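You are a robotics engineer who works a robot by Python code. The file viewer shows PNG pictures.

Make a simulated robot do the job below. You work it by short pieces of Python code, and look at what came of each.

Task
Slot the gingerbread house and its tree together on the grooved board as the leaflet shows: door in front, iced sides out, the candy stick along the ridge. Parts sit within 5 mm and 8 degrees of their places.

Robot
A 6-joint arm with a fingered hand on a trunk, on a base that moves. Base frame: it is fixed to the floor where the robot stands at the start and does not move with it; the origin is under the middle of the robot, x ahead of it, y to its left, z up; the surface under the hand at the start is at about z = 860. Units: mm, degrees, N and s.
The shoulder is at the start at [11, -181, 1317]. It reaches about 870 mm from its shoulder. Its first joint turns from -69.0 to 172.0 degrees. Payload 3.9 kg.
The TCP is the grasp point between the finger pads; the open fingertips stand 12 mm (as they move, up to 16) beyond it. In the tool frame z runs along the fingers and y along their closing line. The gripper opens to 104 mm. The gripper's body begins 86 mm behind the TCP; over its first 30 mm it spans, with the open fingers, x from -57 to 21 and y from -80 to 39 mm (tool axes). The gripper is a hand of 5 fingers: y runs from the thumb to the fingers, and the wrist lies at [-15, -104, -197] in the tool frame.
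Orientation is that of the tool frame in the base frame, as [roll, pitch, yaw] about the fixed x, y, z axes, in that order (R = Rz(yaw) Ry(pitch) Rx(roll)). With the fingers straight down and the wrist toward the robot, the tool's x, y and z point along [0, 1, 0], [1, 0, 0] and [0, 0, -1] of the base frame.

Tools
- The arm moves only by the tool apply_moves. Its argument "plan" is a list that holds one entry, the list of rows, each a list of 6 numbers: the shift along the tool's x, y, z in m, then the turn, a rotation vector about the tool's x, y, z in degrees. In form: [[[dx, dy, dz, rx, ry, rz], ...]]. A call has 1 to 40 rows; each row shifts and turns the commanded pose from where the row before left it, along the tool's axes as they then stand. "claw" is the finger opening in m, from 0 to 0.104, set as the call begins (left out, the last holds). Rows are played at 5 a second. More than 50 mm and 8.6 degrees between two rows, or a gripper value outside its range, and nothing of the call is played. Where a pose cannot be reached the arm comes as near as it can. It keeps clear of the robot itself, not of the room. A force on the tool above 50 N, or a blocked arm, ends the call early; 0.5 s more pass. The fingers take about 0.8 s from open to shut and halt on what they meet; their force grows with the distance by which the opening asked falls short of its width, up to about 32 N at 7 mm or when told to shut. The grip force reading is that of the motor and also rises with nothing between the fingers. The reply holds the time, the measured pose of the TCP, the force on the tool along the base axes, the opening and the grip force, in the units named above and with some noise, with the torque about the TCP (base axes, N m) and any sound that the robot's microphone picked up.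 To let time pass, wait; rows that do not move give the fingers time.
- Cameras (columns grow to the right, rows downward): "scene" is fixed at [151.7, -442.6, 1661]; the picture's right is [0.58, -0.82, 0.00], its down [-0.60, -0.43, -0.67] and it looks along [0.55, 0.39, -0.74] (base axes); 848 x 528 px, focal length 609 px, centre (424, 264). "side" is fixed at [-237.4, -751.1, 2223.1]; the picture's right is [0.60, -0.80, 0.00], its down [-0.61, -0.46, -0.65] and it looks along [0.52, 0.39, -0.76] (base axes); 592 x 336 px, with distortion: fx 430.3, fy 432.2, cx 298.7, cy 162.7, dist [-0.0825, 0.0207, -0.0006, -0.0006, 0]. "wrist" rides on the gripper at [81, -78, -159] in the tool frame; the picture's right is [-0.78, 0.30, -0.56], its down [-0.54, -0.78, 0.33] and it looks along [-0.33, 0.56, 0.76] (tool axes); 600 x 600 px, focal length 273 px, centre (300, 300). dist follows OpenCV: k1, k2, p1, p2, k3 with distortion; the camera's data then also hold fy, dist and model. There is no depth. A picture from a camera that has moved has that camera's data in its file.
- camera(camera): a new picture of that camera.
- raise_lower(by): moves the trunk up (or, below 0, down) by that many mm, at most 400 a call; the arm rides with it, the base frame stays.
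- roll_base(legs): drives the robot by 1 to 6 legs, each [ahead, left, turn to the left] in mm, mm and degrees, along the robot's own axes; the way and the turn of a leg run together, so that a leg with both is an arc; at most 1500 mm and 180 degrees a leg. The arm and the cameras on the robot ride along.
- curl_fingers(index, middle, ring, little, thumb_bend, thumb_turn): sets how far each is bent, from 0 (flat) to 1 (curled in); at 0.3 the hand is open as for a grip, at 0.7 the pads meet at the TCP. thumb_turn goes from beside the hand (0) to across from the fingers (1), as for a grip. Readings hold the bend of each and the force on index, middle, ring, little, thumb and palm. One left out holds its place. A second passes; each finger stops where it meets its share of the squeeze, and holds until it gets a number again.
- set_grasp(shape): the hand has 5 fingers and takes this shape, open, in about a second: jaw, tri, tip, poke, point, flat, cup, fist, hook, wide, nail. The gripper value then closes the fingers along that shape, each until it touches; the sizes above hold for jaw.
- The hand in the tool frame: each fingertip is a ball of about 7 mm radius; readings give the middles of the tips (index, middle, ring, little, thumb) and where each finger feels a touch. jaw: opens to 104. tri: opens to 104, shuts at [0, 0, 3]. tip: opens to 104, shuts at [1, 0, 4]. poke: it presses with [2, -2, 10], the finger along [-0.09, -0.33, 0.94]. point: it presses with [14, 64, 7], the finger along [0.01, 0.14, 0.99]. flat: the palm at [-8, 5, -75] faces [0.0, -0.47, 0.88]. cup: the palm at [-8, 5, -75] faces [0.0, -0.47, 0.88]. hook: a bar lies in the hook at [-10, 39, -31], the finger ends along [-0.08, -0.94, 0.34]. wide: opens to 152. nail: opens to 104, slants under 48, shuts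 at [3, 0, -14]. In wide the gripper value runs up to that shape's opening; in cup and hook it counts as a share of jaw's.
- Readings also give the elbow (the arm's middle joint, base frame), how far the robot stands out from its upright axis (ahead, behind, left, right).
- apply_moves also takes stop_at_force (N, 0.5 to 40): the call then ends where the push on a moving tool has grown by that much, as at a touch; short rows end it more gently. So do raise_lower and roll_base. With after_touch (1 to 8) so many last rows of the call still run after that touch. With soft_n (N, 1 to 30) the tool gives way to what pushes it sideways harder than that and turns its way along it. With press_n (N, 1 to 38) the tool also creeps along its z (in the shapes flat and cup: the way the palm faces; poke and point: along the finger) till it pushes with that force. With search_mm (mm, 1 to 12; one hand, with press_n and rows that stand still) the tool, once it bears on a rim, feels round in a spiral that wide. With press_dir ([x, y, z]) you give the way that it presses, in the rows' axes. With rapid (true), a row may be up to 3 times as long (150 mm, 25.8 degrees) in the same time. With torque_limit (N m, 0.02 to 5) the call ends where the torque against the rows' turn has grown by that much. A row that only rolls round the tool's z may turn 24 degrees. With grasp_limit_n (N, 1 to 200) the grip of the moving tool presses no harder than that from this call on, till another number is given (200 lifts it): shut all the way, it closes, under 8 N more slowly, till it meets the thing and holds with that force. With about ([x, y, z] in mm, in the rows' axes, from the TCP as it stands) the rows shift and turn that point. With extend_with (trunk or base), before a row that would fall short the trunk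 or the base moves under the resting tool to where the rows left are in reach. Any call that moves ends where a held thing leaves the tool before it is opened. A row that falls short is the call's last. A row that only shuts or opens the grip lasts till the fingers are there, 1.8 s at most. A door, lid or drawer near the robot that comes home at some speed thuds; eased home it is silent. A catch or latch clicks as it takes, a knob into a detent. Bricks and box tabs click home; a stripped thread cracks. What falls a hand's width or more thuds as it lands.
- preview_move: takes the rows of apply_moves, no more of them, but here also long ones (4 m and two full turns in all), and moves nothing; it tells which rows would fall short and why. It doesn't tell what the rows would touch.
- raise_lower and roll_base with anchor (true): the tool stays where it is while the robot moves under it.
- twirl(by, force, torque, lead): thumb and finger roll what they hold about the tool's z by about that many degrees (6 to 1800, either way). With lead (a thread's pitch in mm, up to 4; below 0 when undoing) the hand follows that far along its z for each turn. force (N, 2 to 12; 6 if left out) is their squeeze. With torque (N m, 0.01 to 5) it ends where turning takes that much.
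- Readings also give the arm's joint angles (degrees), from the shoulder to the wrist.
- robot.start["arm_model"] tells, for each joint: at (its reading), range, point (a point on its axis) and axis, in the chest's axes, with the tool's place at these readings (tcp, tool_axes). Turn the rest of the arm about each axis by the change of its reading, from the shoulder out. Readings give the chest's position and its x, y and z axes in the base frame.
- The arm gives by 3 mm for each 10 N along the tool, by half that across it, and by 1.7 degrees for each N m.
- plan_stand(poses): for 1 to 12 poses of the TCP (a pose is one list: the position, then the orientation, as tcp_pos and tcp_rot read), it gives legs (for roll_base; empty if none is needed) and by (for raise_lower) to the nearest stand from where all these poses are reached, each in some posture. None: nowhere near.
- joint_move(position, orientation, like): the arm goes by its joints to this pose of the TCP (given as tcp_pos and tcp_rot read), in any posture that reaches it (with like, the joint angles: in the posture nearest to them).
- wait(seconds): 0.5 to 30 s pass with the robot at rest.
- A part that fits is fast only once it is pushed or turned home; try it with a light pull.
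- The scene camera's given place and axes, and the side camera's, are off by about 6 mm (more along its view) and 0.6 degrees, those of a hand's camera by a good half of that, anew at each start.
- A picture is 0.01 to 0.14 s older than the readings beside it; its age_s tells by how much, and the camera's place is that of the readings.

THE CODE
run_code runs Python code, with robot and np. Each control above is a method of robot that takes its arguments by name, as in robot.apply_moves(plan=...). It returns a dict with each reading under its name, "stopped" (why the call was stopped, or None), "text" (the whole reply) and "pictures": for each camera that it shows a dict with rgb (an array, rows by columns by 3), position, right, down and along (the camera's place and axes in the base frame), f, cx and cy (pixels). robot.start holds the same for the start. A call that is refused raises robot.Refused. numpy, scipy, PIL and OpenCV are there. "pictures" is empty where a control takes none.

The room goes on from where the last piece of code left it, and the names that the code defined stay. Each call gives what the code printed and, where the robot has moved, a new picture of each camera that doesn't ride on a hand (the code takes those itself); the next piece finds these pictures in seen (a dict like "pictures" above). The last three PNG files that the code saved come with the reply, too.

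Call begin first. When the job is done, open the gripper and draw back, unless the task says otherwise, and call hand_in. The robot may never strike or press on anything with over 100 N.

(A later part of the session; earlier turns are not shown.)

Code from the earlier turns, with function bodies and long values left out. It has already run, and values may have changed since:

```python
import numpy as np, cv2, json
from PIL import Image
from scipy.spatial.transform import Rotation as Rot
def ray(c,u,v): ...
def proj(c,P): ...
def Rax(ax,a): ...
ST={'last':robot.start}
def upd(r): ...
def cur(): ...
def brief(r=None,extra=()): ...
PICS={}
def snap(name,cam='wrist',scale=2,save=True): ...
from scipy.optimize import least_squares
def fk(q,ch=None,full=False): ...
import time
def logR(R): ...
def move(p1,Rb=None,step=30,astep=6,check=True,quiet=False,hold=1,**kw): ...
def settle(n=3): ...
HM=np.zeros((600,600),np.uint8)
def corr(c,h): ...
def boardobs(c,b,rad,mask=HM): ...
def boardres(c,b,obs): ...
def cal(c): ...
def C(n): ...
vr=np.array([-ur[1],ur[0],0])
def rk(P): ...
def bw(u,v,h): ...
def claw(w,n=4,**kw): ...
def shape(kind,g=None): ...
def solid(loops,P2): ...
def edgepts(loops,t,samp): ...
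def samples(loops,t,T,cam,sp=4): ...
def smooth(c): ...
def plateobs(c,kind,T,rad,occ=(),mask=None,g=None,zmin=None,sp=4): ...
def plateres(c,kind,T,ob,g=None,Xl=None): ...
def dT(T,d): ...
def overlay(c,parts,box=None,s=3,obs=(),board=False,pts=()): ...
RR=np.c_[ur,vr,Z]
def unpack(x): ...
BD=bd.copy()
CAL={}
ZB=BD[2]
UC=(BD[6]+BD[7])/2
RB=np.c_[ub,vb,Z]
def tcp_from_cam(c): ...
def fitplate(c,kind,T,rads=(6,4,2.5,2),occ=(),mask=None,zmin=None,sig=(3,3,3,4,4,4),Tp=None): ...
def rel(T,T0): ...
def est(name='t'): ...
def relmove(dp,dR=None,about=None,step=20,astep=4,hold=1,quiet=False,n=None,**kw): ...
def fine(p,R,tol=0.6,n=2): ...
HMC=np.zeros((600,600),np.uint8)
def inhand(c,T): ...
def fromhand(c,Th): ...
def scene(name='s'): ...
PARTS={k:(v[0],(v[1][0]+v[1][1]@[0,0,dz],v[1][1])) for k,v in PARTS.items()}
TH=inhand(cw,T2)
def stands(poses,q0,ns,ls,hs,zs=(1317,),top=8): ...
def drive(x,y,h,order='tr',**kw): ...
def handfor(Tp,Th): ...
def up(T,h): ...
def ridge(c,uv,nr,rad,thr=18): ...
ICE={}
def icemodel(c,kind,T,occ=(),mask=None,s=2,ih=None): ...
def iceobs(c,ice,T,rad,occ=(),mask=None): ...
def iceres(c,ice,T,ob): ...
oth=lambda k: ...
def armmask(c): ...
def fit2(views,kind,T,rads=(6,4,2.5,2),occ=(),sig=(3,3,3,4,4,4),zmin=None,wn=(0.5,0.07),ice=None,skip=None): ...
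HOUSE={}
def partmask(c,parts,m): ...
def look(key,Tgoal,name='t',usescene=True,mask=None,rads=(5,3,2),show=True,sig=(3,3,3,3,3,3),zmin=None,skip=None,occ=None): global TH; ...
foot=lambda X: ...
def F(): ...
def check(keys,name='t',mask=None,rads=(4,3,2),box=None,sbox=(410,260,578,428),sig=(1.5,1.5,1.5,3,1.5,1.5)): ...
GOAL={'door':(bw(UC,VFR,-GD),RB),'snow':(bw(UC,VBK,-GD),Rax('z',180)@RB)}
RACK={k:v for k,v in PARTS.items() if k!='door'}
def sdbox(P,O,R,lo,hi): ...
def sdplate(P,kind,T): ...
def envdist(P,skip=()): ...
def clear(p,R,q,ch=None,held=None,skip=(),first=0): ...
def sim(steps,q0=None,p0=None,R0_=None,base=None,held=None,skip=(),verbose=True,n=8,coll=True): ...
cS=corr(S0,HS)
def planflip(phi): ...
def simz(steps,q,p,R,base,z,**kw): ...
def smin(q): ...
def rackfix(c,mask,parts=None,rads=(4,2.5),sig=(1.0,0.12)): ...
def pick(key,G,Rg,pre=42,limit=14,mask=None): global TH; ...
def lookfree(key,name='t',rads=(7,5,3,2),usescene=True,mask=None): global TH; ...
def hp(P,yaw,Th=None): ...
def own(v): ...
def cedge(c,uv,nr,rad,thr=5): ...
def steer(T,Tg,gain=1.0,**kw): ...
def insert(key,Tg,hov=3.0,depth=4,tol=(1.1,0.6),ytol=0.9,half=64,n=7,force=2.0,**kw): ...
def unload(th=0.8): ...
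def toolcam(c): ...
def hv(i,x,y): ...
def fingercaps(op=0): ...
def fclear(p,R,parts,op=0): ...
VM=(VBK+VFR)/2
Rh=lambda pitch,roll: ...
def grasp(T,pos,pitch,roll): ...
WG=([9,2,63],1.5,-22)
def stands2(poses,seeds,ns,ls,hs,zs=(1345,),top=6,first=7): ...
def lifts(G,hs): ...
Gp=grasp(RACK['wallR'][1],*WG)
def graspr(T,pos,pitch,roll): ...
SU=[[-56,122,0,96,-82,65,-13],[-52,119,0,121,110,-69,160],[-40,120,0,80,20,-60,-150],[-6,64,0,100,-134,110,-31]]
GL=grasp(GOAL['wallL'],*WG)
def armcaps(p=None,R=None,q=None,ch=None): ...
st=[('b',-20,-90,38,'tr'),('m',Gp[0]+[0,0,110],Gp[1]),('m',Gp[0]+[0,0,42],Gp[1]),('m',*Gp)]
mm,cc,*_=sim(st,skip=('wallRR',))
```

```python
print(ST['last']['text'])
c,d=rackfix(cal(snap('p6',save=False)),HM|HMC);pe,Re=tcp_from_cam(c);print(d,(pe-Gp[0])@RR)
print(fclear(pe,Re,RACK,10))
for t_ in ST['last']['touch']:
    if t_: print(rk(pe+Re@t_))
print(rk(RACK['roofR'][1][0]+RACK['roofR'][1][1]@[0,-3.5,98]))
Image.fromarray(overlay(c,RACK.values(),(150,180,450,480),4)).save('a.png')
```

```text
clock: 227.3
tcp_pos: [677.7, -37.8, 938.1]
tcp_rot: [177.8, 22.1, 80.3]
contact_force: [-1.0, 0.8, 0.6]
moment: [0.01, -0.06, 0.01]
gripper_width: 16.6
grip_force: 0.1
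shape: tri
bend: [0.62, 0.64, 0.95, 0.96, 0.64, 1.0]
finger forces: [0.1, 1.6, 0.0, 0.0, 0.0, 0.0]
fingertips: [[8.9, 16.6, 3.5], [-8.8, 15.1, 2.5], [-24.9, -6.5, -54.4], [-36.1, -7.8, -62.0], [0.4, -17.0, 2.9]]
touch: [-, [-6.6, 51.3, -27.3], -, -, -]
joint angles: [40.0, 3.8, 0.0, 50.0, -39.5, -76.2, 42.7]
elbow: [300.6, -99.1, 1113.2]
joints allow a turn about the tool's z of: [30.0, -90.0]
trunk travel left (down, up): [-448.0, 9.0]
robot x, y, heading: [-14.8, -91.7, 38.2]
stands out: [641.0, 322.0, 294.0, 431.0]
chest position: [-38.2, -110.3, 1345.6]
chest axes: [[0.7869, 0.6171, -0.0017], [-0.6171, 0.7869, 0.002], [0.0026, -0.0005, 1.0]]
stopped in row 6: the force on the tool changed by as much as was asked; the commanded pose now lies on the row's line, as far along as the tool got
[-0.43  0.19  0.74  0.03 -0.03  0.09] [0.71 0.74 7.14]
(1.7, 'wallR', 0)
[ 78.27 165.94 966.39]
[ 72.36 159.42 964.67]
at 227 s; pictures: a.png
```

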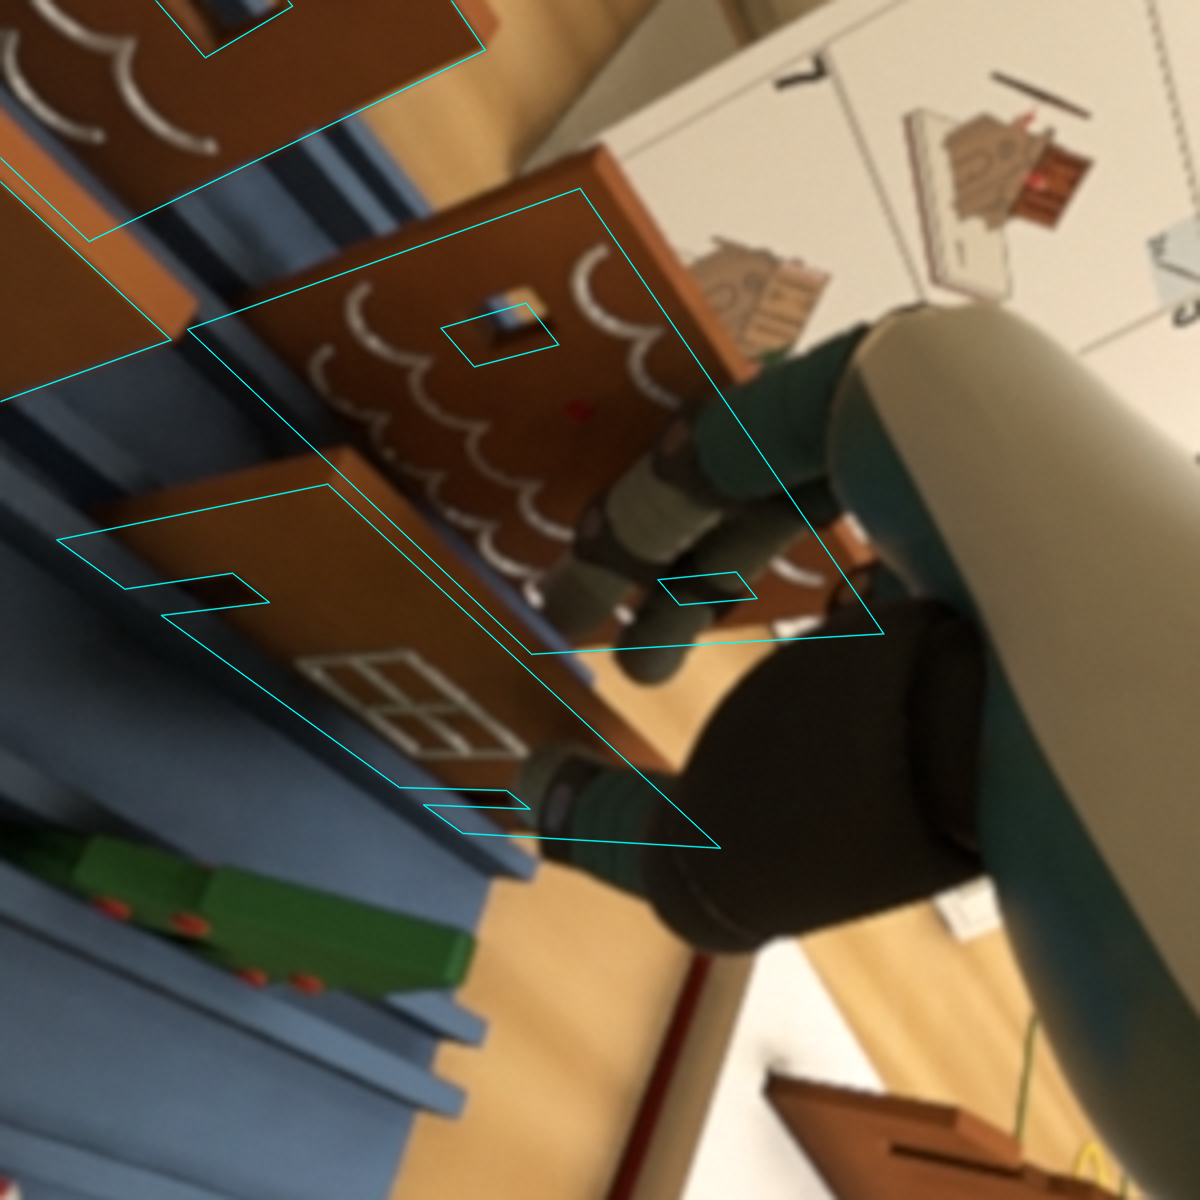

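```python
relmove(-3*vr+[0,0,22],step=3)
settle(2)
def rackcheck(keys,name='t'):
    c,d=rackfix(cal(snap(name,save=False)),HM|HMC,{k:v for k,v in RACK.items() if k not in keys});cs=scene();am=armmask(cs)
    for k in keys:
        kind,T=RACK[k];occ=[v for j,v in RACK.items() if j!=k]
        T2,cw,obs,q_,dc=fit2([(c,HM|HMC),(cs,am)],kind,T,(10,7,4,3,2),occ,sig=(2,1.5,0.5,5,0.3,1),wn=(0.4,0.05),zmin=893,ice=ICE.get(k))
        print(k,rel(T2,PARTS[k][1]),q_);RACK[k]=(kind,T2)
    Image.fromarray(overlay(cw,RACK.values(),(100,180,400,480),4)).save('a.png')
rackcheck(['roofR'])
def fingercaps(op=0):
    o=op/2
    ch=[[((0,-10.5-o,3),7.5),((0.5,-21-o*.8,-15),8.5),((3,-30-o*.6,-49),14),((5,-40-o*.3,-90),18)],
        [((9,6+o,4),7),((10,17+o*.85,-10),7.5),((11.5,27+o*.5,-34),8.5),((12,22,-75),10)],
        [((-9,6+o,3.5),7),((-9,21+o*.85,-8),7.5),((-8,38+o*.6,-30),9),((-8,27,-80),10)],
        [((-25,-5,-58),7),((-26,-1,-38),7.5),((-28,24,-38),8.5),((-28,21,-82),10)],
        [((-36,-6,-63),6.5),((-38,-3,-45),6.5),((-44.5,16,-42),7.5),((-47,16,-83),11)]]
    P=[];r=[];ids=[]
    for f,c in enumerate(ch):
        for (a,ra),(b,rb) in zip(c,c[1:]):
            for s in np.linspace(0,1,7): P.append(np.array(a)*(1-s)+np.array(b)*s);r.append(ra*(1-s)+rb*s);ids.append(f)
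    return np.array(P),np.array(r),np.array(ids)
for nm,ob in dict(midPIP=[hv(1,160,410)]).items():
    p,d=ray(*ob[0]);print(p+d*(-1-p[0])/d[0])
for pitch in (6,9,12):
    G_=grasp(RACK['wallR'][1],[9,0,63],pitch,-22);print(pitch,fclear(*G_,{'r':PARTS['roofR']},10),fclear(*G_,{'r':RACK['roofR']},10),fclear(*G_,{'w':PARTS['wallR']},14))
```

```text
t 229.3 pos [675.8, -38.4, 958.9] rot [178.1, 22.1, 80.5] F [-0.3, 0.0, 0.0] M [-0.01, 0.02, -0.02] w 16.1 g 0.0 ff [0.0, 0.0, 0.0, 0.0, 0.0, 0.0] stop None
roofR [-0.1  -0.63  0.08 -3.76 -0.05 -0.11] [(80, 0.35), (51, 0.07), (56, 0.19), (46, 0.12)]
[ -1.    41.03 -30.13]
6 (0.0, 'r', 2) (5.8, 'r', 2) (2.4, 'w', 2)
9 (2.1, 'r', 2) (7.8, 'r', 2) (2.3, 'w', 2)
12 (4.4, 'r', 2) (10.0, 'r', 2) (2.2, 'w', 2)
at 230 s; pictures: scene, side, a.png
```

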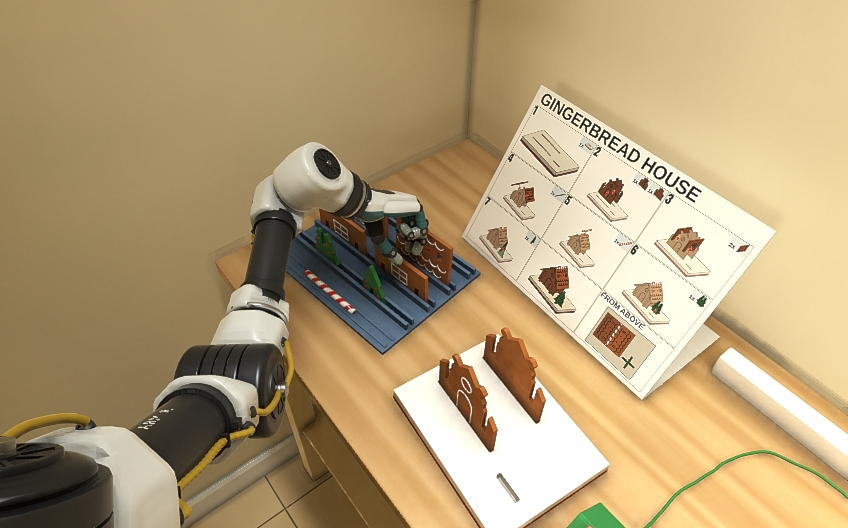

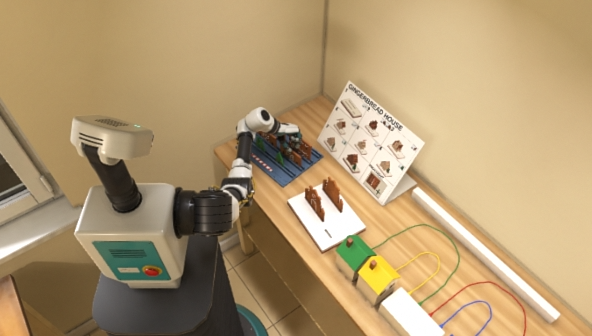

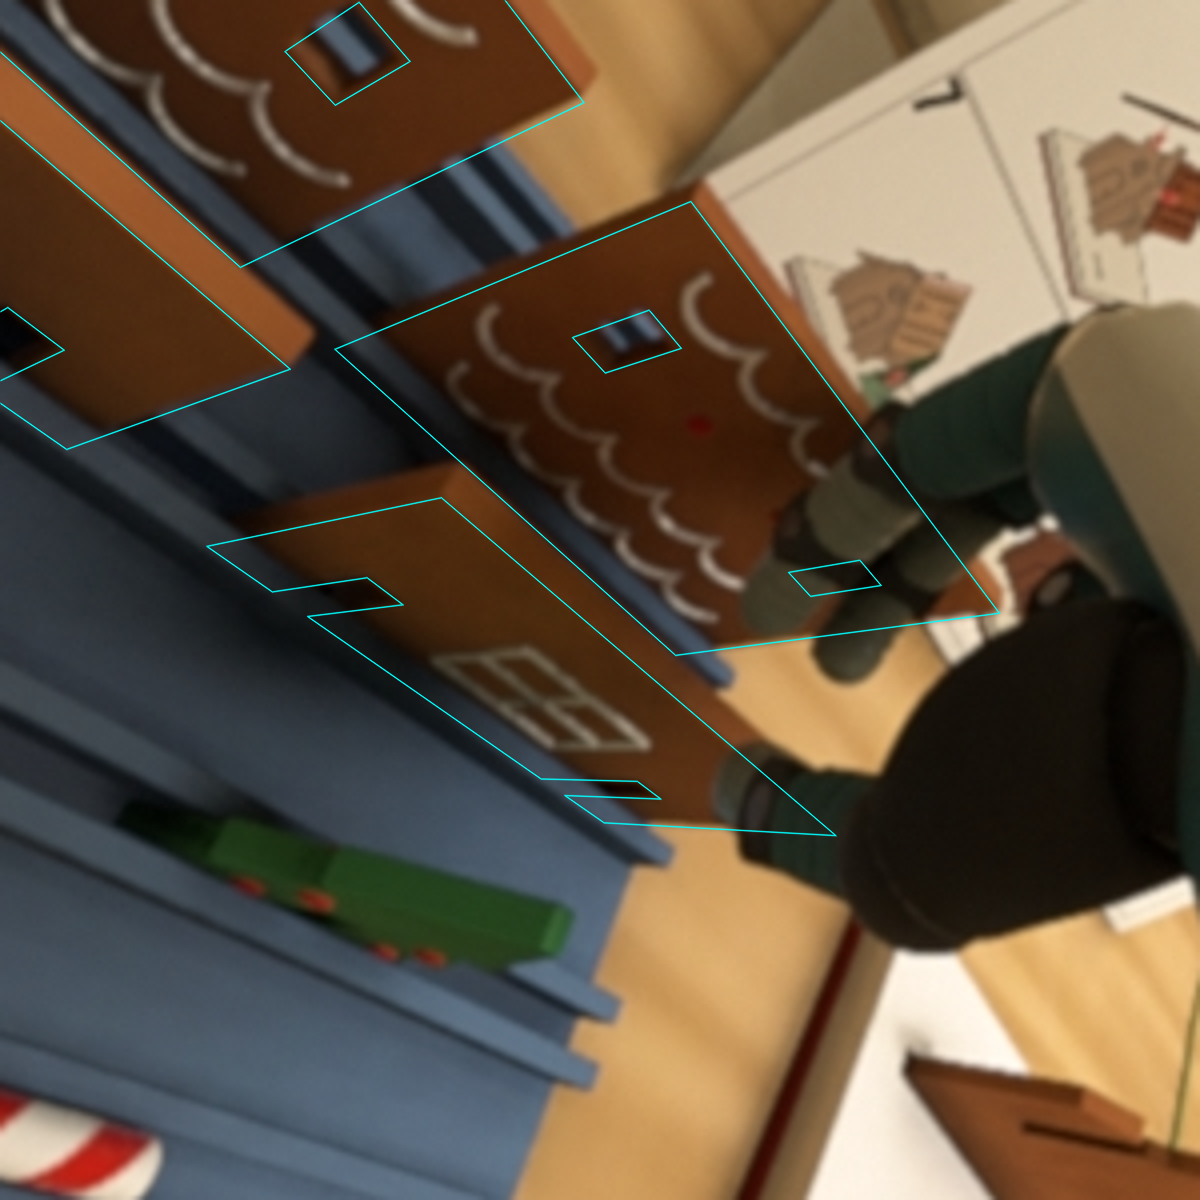

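```python
Gp=grasp(RACK['wallR'][1],[9,1,63],5,-22)
if pick('wallR',*Gp,pre=27):
    r=relmove([0,0,22],step=4,stop_at_force=6)
    if not r['stopped']:
        del RACK['wallR'];relmove([0,0,95],step=12);settle(2);T=lookfree('wallR');print(ST['last']['mean force'],ST['last']['touch'])
```

```text
hover err [ 0.07  0.24 -1.6 ] [-0.45 -3.18  0.08]
t 233.0 pos [673.8, -37.5, 930.3] rot [174.8, 21.7, 79.2] F [0.5, 0.4, -0.7] M [-0.02, 0.04, -0.04] w 16.1 g 0.2 ff [0.0, 0.0, 0.0, 0.0, 0.0, 0.1] stop None
grip err [ 0.53  0.19 -0.57] [-0.32 -0.04  0.08]
t 235.8 pos [674.0, -37.4, 930.6] rot [174.7, 21.7, 79.3] F [0.4, -0.9, -0.4] M [0.02, -0.02, 0.01] w 1.5 g 14.2 ff [7.4, 5.9, 0.1, 0.1, 13.3, 0.0] stop None ('fingertips', [[8.6, 7.3, 4.3], [-8.7, 8.2, 4.0], [-25.0, -4.7, -65.0], [-37.0, -6.0, -71.3], [0.4, -9.0, 2.8]]) ('touch', [[9.5, 1.8, 4.8], [-8.4, 2.5, 2.6], None, None, [0.3, -4.2, 3.3]])
F [0.13, 0.02, -0.04]
t 237.6 pos [674.0, -37.8, 953.1] rot [174.7, 21.7, 79.3] F [0.1, -0.9, 0.3] M [-0.01, 0.01, 0.01] w 1.0 g 13.9 ff [7.7, 5.7, 0.0, 0.1, 13.3, 0.0] stop None
t 239.6 pos [673.4, -37.8, 1047.6] rot [174.4, 21.9, 79.1] F [-0.5, 0.3, 0.2] M [-0.02, 0.01, -0.02] w 0.9 g 13.8 ff [7.6, 6.8, 0.1, 0.1, 14.1, 0.0] stop None
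fit [(117, 0.26), (147, 0.2), (24, 0.66), (16, 0.31)] slip [ 1.91  0.45  0.13  0.66 -1.59 -0.05] cam [ 0.13 -0.3  -0.49  0.02 -0.1  -0.03]
[-0.22, -0.29, -0.31] [[8.0, 1.3, 4.7], [-8.1, 3.1, 3.1], None, None, [-0.3, -4.2, 3.4]]
at 241 s; pictures: scene, side, a.png
```

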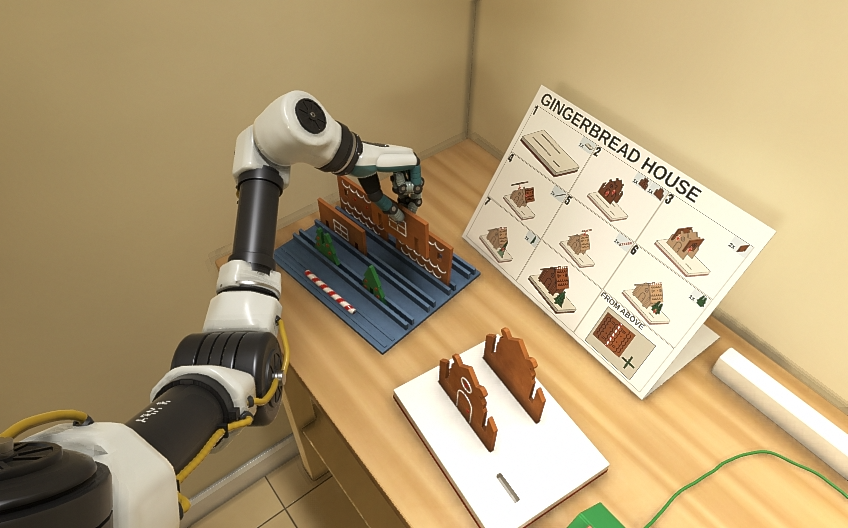

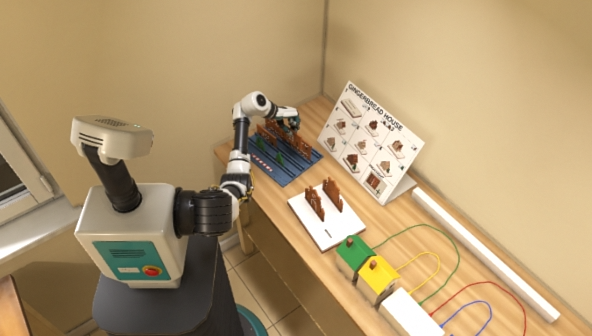

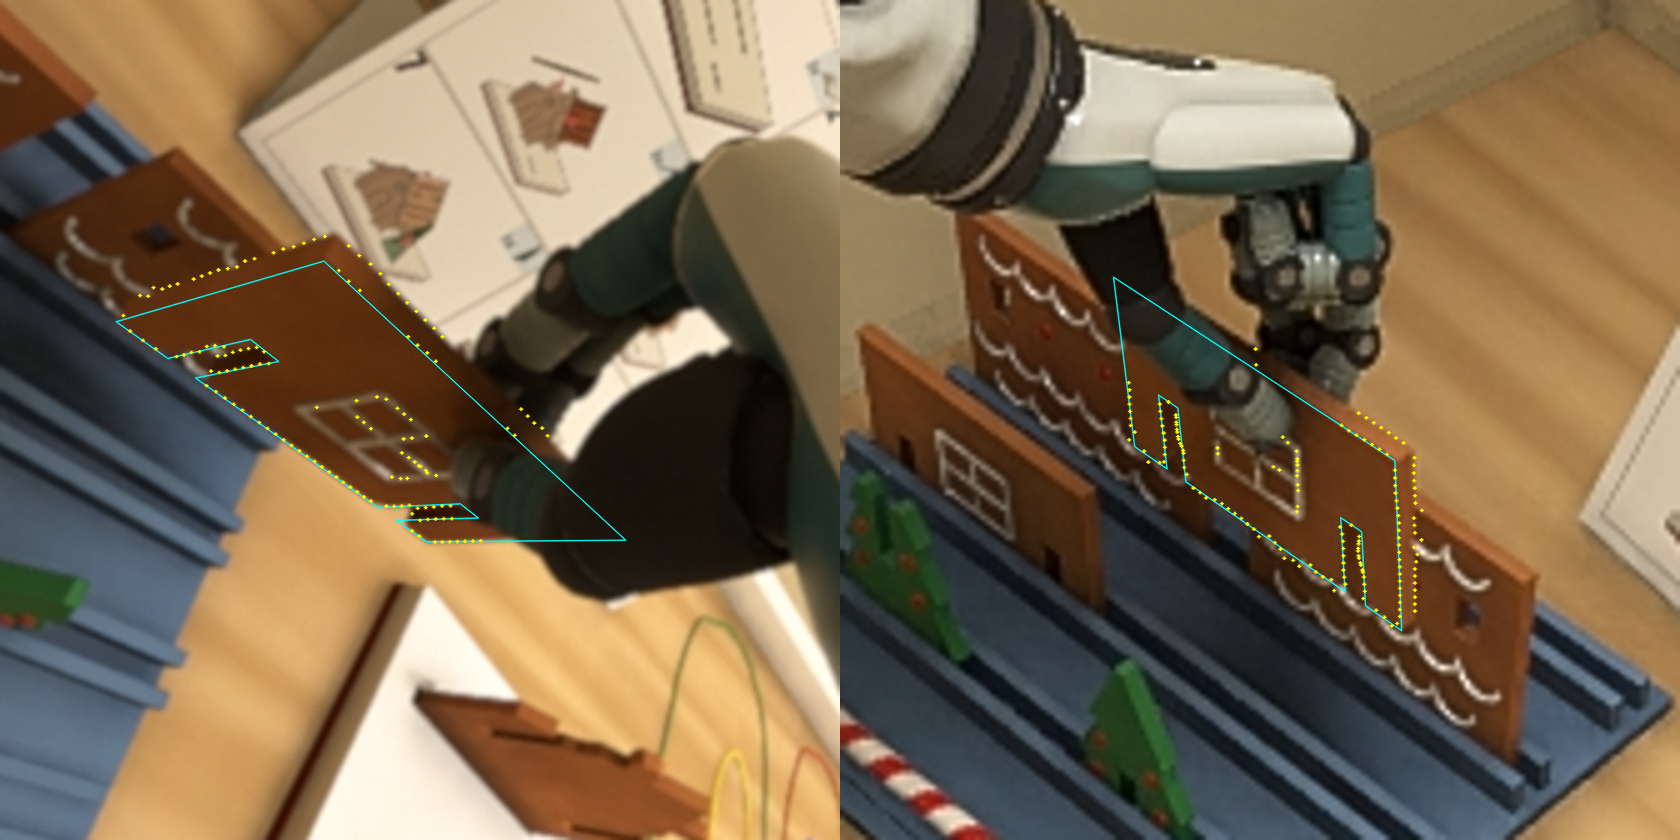

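```python
c6=rackfix(cal(PICS['p5']),HM|HMC,{k:PARTS[k] for k in ('roofR','roofL','wallR','wallL')})[0]
def window(w,z0,z1):
    P=[];D=[];zm=(z0+z1)/2
    for z in (z0,zm,z1):
        for x in (-w+5,-w+8,-w+11,w-11,w-8,w-5): P.append((x,-4,z));D.append((1,0,0))
    for x in (-w,0,w):
        for z in (z0+5.5,z0+8,z1-8,z1-5.5): P.append((x,-4,z));D.append((0,0,1))
    return np.array(P,float),np.array(D,float)
x=np.array([18,19,47.]);vs=[(c6,PARTS['wallR'][1]),(cS,PARTS['wallR'][1]),(cS,PARTS['wallL'][1]),(C('w1'),PARTS['wallR'][1]),(C('b1'),PARTS['wallR'][1]),(C('r4'),PARTS['wallL'][1])]
for it in range(2):
    ob=[iceobs(c,window(*x),T_,2) for c,T_ in vs]
    s_=least_squares(lambda x:np.concatenate([iceres(c,window(*x),T_,o) for (c,T_),o in zip(vs,ob)]),x,loss='cauchy',f_scale=.5);x=s_.x;print(x,len(s_.fun),np.median(np.abs(s_.fun)))
ICE['wallR']=ICE['wallL']=window(*x)
T=lookfree('wallR',rads=(3,2))
for i in range(2):
    upd(robot.wait(seconds=3));T=lookfree('wallR',rads=(4,3,2))
r=claw(0,5,grasp_limit_n=200);brief(r);T=lookfree('wallR',rads=(5,3,2))
for i in range(2):
    upd(robot.wait(seconds=3));T=lookfree('wallR',rads=(4,3,2));print(ST['last']['finger forces'])
print(TH[0],np.degrees(logR(TH[1]@Rh(0,-22))))
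```

```text
[17.61 21.95 49.91] 123 0.09070423193762406
[17.87 21.8  49.89] 117 0.10078349609754843
fit [(118, 0.27), (146, 0.23), (21, 0.61), (12, 0.36)] slip [-0.26 -0.16  0.29  0.09  0.01  0.06] cam [ 0.12 -0.15 -0.22  0.01 -0.07 -0.05]
fit [(122, 0.38), (144, 0.22), (23, 0.42), (14, 0.25)] slip [-2.11  0.25  0.21  0.2   1.3  -0.08] cam [-0.08 -0.19  0.07 -0.05  0.    0.02]
fit [(121, 0.37), (145, 0.23), (23, 0.42), (14, 0.29)] slip [-0.02  0.01 -0.03  0.    0.02 -0.01] cam [-0.08 -0.25  0.06 -0.04  0.    0.02]
t 247.7 pos [673.9, -37.7, 1047.4] rot [174.4, 21.9, 79.1] F [-0.2, -0.7, -0.3] M [-0.01, -0.01, -0.02] w 0.1 g 31.9 ff [16.3, 13.5, 0.0, 0.0, 29.8, 0.0] stop None
fit [(122, 0.39), (137, 0.16), (25, 0.68), (13, 0.28)] slip [ 0.25  0.2  -0.07 -1.4   0.12 -3.35] cam [-0.01 -0.04 -0.14 -0.03 -0.03 -0.01]
fit [(121, 0.34), (145, 0.23), (26, 0.63), (13, 0.26)] slip [-0.95 -1.6   0.09 -0.61  0.27  1.94] cam [ 0.07  0.17  0.15 -0.02 -0.04 -0.04]
[17.1, 14.3, 0.0, 0.0, 31.3, 0.1]
fit [(121, 0.35), (145, 0.22), (24, 0.61), (13, 0.26)] slip [ 0.4   0.17  0.17  0.08  0.   -0.4 ] cam [ 0.1   0.16  0.02 -0.   -0.06 -0.05]
[17.9, 14.0, 0.1, 0.1, 31.7, 0.0]
[32.53 -6.53 54.33] [ 6.12 -0.2  -0.54]
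at 254 s; pictures: scene, side, a.png
```

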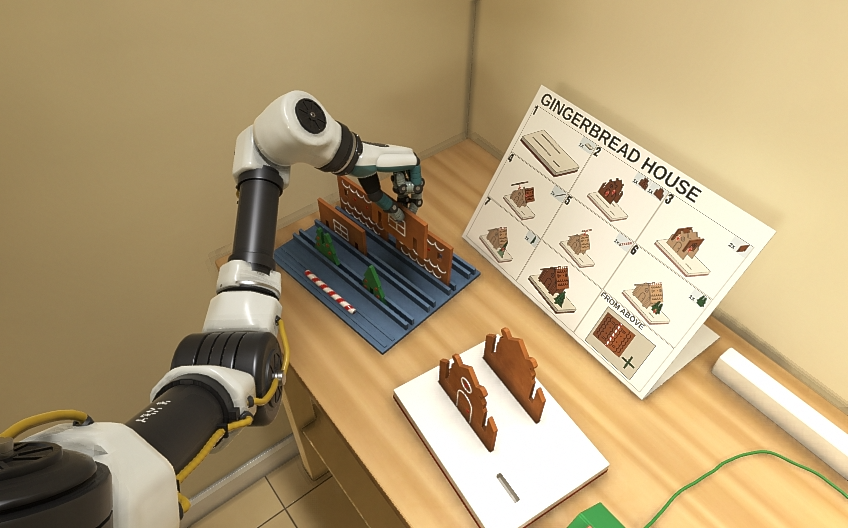

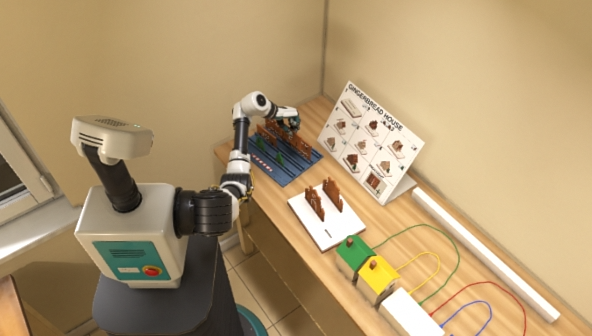

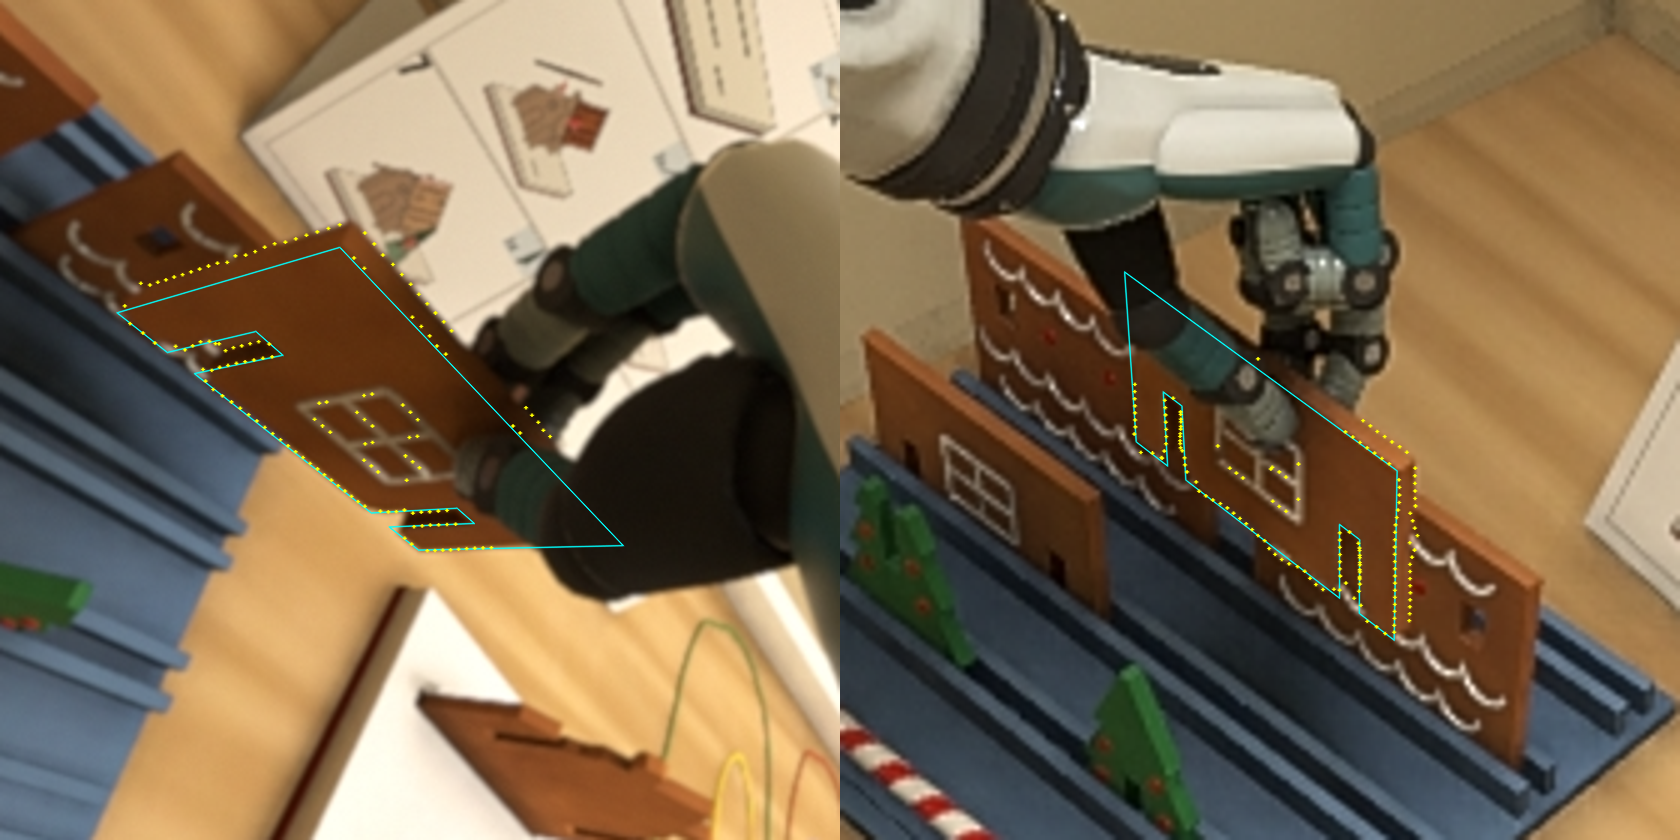

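```python
r=claw(0,3,grasp_limit_n=18)
p,R=cur()
TWR=GOAL['wallR']
hw=lambda T_,h:handfor(up(T_,h),TH)
pm,Rm=handfor((bw(UC+30,VM,150),Rax('z',45)@RB),TH)
st=[('m',p+[-10,0,45],R),('b',-45,-45,15,'tr'),('m',pm,Rm),('m',*hw(TWR,135)),('m',*hw(TWR,90)),('m',*hw(TWR,5))]
mm,cc,*_=sim(st[:5],held=('wall',TH));_=sim(st,verbose=True)
```

```text
m [ 664.  -38. 1092.] q [43, 3, 72, -40, -94, 27] margin 21 clear (54.0, 'trees', 99)
b [ 600. -263. 1092.] q [43, 3, 72, -40, -94, 27] margin 21 clear (25.9, 'snowH', 99)
m [ 561. -303. 1096.] q [19, 31, 111, 17, -83, -7] margin 22 clear (26.4, 'snowH', 99)
m [ 561. -310. 1081.] q [15, 55, 102, 74, -67, -49] margin 31 clear (23.1, 'doorH', 99)
m [ 561. -310. 1036.] q [12, 51, 99, 71, -64, -54] margin 42 clear (4.5, 'doorH', 99)
m [ 664.  -38. 1092.] q [43, 3, 72, -40, -94, 27] margin 21 clear (85.8, 'roofRR', 2)
b [ 600. -263. 1092.] q [43, 3, 72, -40, -94, 27] margin 21 clear (78.6, 'snowH', 2)
m [ 561. -303. 1096.] q [19, 31, 111, 17, -83, -7] margin 22 clear (77.7, 'snowH', 2)
m [ 561. -310. 1081.] q [15, 55, 102, 74, -67, -49] margin 31 clear (79.0, 'snowH', 2)
m [ 561. -310. 1036.] q [12, 51, 99, 71, -64, -54] margin 42 clear (39.7, 'snowH', 3)
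m [ 561. -310.  951.] q [10, 42, 90, 68, -60, -64] margin 46 clear (3.9, 'snowH', 5)
at 255 s; pictures: scene, side
```

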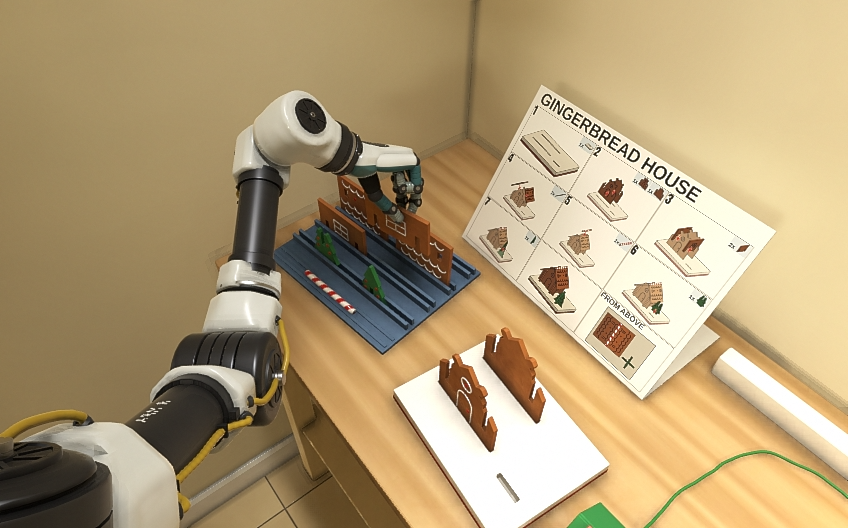

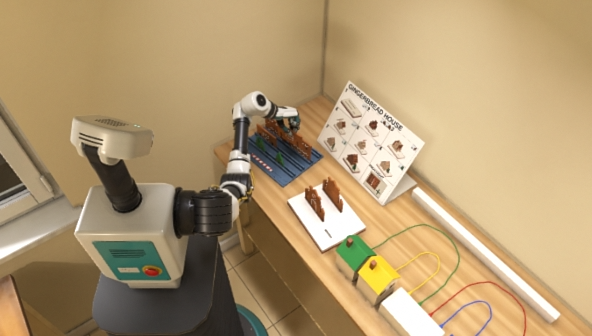

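```python
move(st[0][1],st[0][2],step=15);drive(-45,-45,15)
move(pm,Rm,step=15,astep=3.5);move(*hw(TWR,128),step=12,astep=3.5);settle(2)
T=look('wallR',TWR,rads=(7,5,3,2),sig=(5,5,5,4,4,4))
```

```text
t 256.3 pos [665.9, -36.9, 1092.7] rot [174.4, 21.9, 79.1] F [0.0, -1.0, -0.7] M [0.01, 0.02, -0.04] w 0.1 g 17.9 ff [8.9, 8.3, 0.1, 0.1, 17.3, 0.0] stop None ('joint angles', [44.4, 2.6, 0.0, 71.3, -41.6, -94.1, 27.4])
t 258.8 pos [600.8, -266.7, 1091.4] rot [174.5, 22.1, 55.8] F [0.1, 0.3, -0.7] M [0.0, 0.01, -0.02] w 0.1 g 18.1 ff [10.3, 7.0, 0.0, 0.0, 17.3, 0.0] stop None ('robot x, y, heading', [-44.5, -43.5, 14.9]) ('joint angles', [44.4, 2.6, 0.0, 71.3, -41.6, -94.1, 27.4]) ('elbow', [257.3, -169.4, 1133.3])
t 262.9 pos [559.8, -301.9, 1097.1] rot [173.7, 21.8, 112.1] F [-0.3, 0.3, 0.2] M [0.01, 0.02, 0.01] w 0.1 g 18.4 ff [9.0, 7.9, 0.0, 0.0, 16.8, 0.0] stop None ('joint angles', [21.1, 29.1, 0.0, 111.5, 15.7, -85.5, -9.4])
t 265.8 pos [562.2, -309.4, 1073.3] rot [173.8, 21.9, 156.9] F [-0.5, 0.4, -0.4] M [0.0, 0.01, -0.02] w 0.1 g 17.9 ff [9.5, 7.5, 0.1, 0.0, 17.0, 0.1] stop None ('joint angles', [17.2, 51.9, 0.0, 102.1, 71.0, -69.5, -50.0])
board fix [-0.1   0.31  0.16 -0.13  0.   -0.11] 0.11 fit [(108, 0.45), (18, 1.21), (22, 0.34), (0, 0)] slip [-0.22  0.2  -0.29  1.48 -3.26  0.39]
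   part rel goal [ -0.91   1.67 128.19   1.22  -3.32   0.12]
at 267 s; pictures: scene, side, a.png
```

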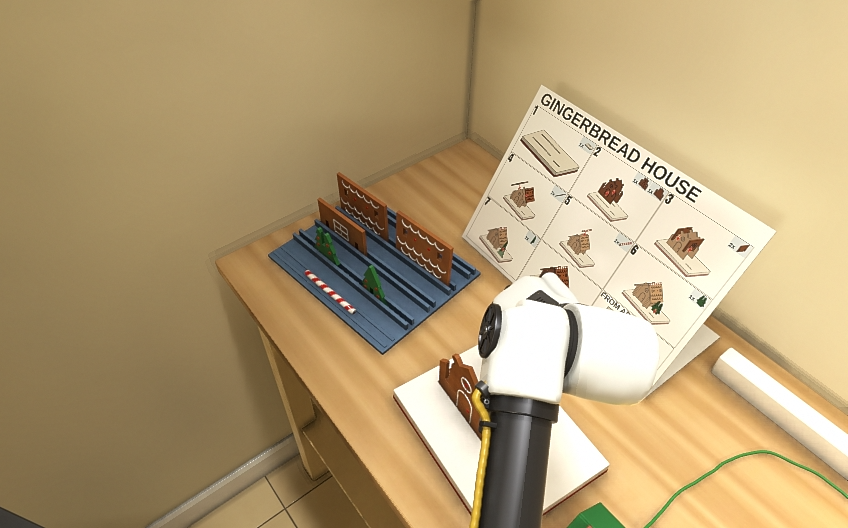

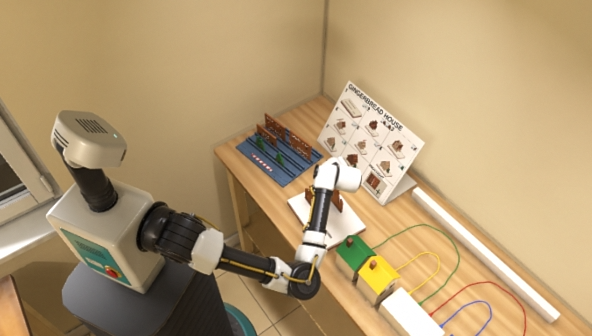

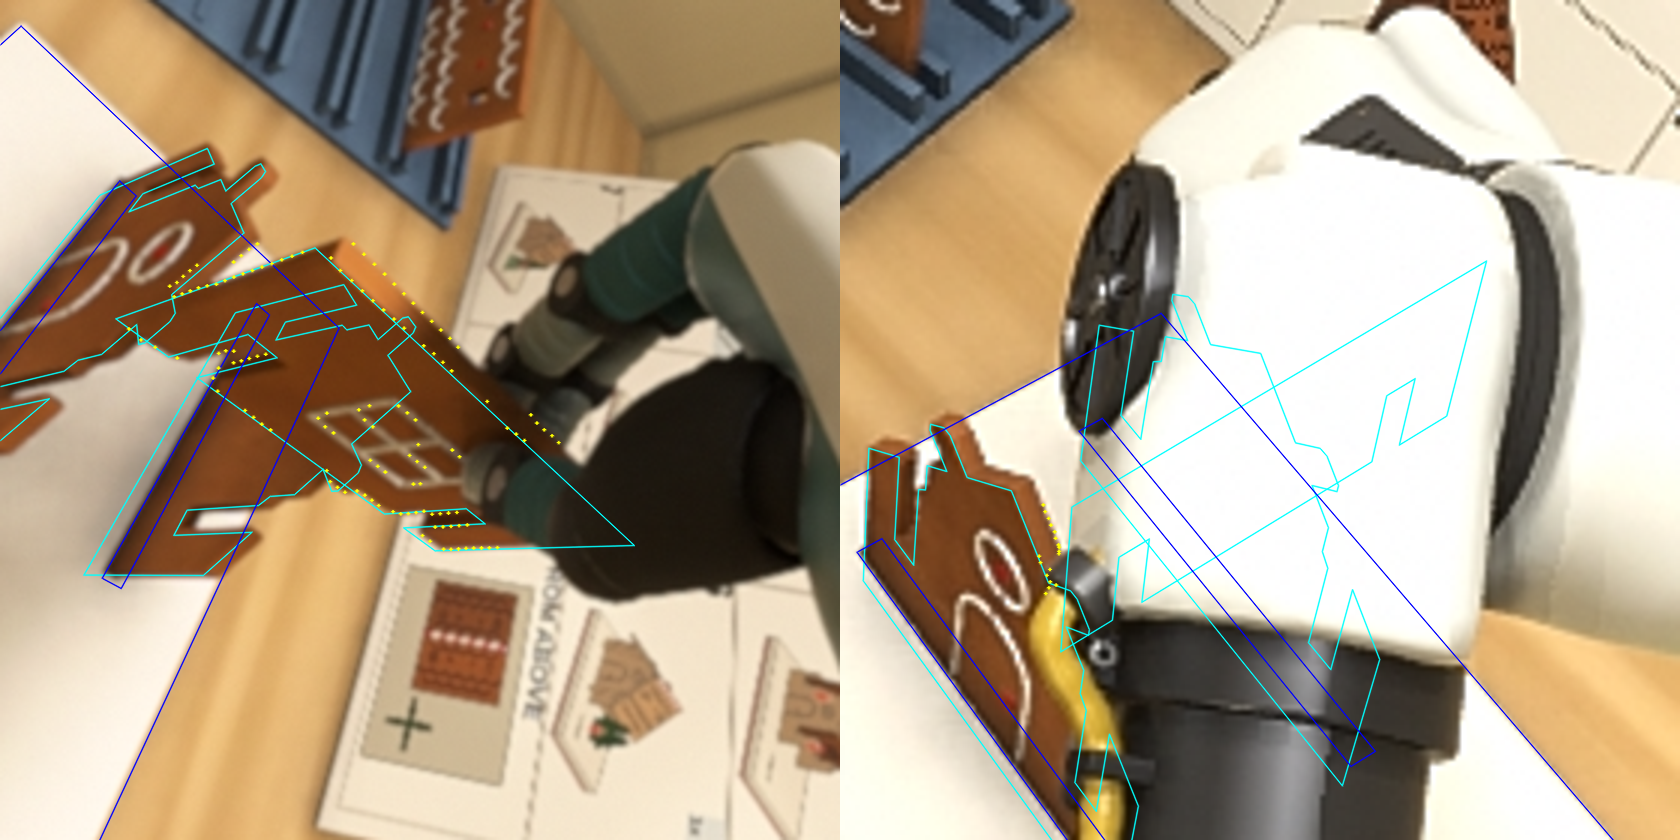

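```python
def dTp(T,d,pv_):
    dR=Rot.from_rotvec(np.radians(d[3:6])).as_matrix();return (T[0]+T[1]@(d[:3]+pv_-dR@pv_),T[1]@dR)
def fith(c,key,T,mask,occ=(),skip=None,sig=(1.2,1.2,1.2,3,2,3),starts=None,rads=(3.5,2.5,2),extra=None):
    kind=PARTS[key][0];ice=ICE.get(key);pv_=(tcp_from_cam(c)[0]-T[0])@T[1];sig=np.array(sig,float);best=None;smooth(c)
    vs=[(c,mask)]+([extra] if extra else [])
    starts=starts or [(0,0,0),(2.5,0,0),(-2.5,0,0),(0,2,0),(0,-2,0),(0,0,2.5),(0,0,-2.5)]
    for s0 in starts:
        d=np.r_[0,0,0,s0].astype(float)
        for rad in rads:
            Tc=dTp(T,d,pv_);obs=[];ios=[]
            for cc,mk in vs:
                o=plateobs(cc,kind,Tc,rad if cc is c else 2,occ,mk,sp=3)
                if skip is not None and len(o[0]):
                    k=np.where(~skip(edgepts(shape(kind),7,o[0])))[0];o=([o[0][i] for i in k],o[1][k],o[2][k])
                obs.append(o);ios.append(iceobs(cc,ice,Tc,rad if cc is c else 2,occ,mk) if ice is not None else ([],np.zeros((0,2)),None))
            Xl=[edgepts(shape(kind),7,o[0]) for o in obs]
            def f(d):
                Tc=dTp(T,d,pv_);return np.concatenate([plateres(v[0],kind,Tc,o,Xl=x)/0.5*(1 if v[0] is c else 0.6) for v,o,x in zip(vs,obs,Xl)]+[iceres(v[0],ice,Tc,o)/0.3*(1 if v[0] is c else 0.6) for v,o in zip(vs,ios)]+[d/sig])
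            s_=least_squares(f,d,loss='cauchy',f_scale=1.2);d=s_.x
        sc=np.exp(-0.5*s_.fun[:-6]**2).sum()-0.5*(s_.fun[-6:]**2).sum()
        if best is None or sc>best[0]: best=(sc,d,obs,ios,len(s_.fun)-6)
    sc,d,obs,ios,n=best
    return dTp(T,d,pv_),[(o[0],np.r_[o[1],i[1]],None) for o,i in zip(obs,ios)],(round(sc),n),d
def housefix(c,mask,held=(),sig=(0.7,0.12)):
    smooth(c);parts=list(HOUSE.values());bm=partmask(c,parts+list(held),mask);hm=partmask(c,list(held),mask) if held else mask;d=np.zeros(6)
    for rad in (3.5,2.5):
        cc=corr(c,d);ob=boardobs(cc,BD,rad,bm)
        op={k:plateobs(cc,*v,rad-0.5,[w for j,w in HOUSE.items() if j!=k],hm,zmin=ZB+6) for k,v in HOUSE.items() if v[0] in ('gable','wall','roof')}
        io={k:iceobs(cc,ICE[k],HOUSE[k][1],rad-0.5,[w for j,w in HOUSE.items() if j!=k],hm) for k in op if k in ICE};Xl={k:edgepts(shape(HOUSE[k][0]),7,op[k][0]) for k in op}
        def f(d):
            cc=corr(c,d);return np.concatenate([boardres(cc,BD,ob)*1.3]+[plateres(cc,*HOUSE[k],op[k],Xl=Xl[k])*0.6 for k in op]+[iceres(cc,ICE[k],HOUSE[k][1],io[k])*0.6 for k in io]+[d[:3]/sig[0],d[3:]/sig[1]])
        d=least_squares(f,d,loss='cauchy',f_scale=1).x
    return corr(c,d),d
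def look(key,Tgoal,name='t',usescene=False,mask=None,show=True,skip=None,**kw):
    global TH
    kind=PARTS[key][0];occ=[v for k,v in HOUSE.items() if k!=key];mask=HMC if mask is None else mask
    c=cal(snap(name,save=False));c,d=housefix(c,mask,[(kind,fromhand(c,TH))]);CAL[name]=c;cs=scene()
    T,obs,q_,dd=fith(c,key,fromhand(c,TH),mask,occ,skip,extra=(cs,armmask(cs)) if usescene else None,**kw)
    TH=inhand(c,T);print('camfix',d,'fit',q_,'slip',dd);print('   part rel goal',rel(T,Tgoal))
    if show:
        uv=proj(c,T[0]+T[1]@[0,0,40])[0];x0=int(np.clip(uv[0]-125,0,350));y0=int(np.clip(uv[1]-125,0,350))
        a=overlay(c,[(kind,T)]+list(occ),(x0,y0,x0+250,y0+250),4,obs[:1])
        uv=proj(cs,T[0]+T[1]@[0,0,40])[0];x0=int(np.clip(uv[0]-70,0,708));y0=int(np.clip(uv[1]-100,0,328))
        b=overlay(cs,[(kind,T)],(x0,y0,x0+140,y0+200),5,obs[1:])
        Image.fromarray(np.hstack([a,b])).save('a.png')
    return T
Rg_=Rot.from_rotvec(np.radians([6.12,-0.2,-0.54])).as_matrix()@Rh(0,-22).T
TH=(np.array([32.53,-6.53,54.33]),Rg_)
t0=time.time();T=look('wallR',TWR);print(time.time()-t0)
```

```text
camfix [-0.03  0.21  0.33 -0.14 -0.03 -0.13] fit (90, 144) slip [ 1.36  0.12 -1.68  1.27 -1.73  1.4 ]
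   part rel goal [  4.02   1.22 126.05   0.99  -1.79   1.13]
6.945080518722534
at 267 s; pictures: a.png
```

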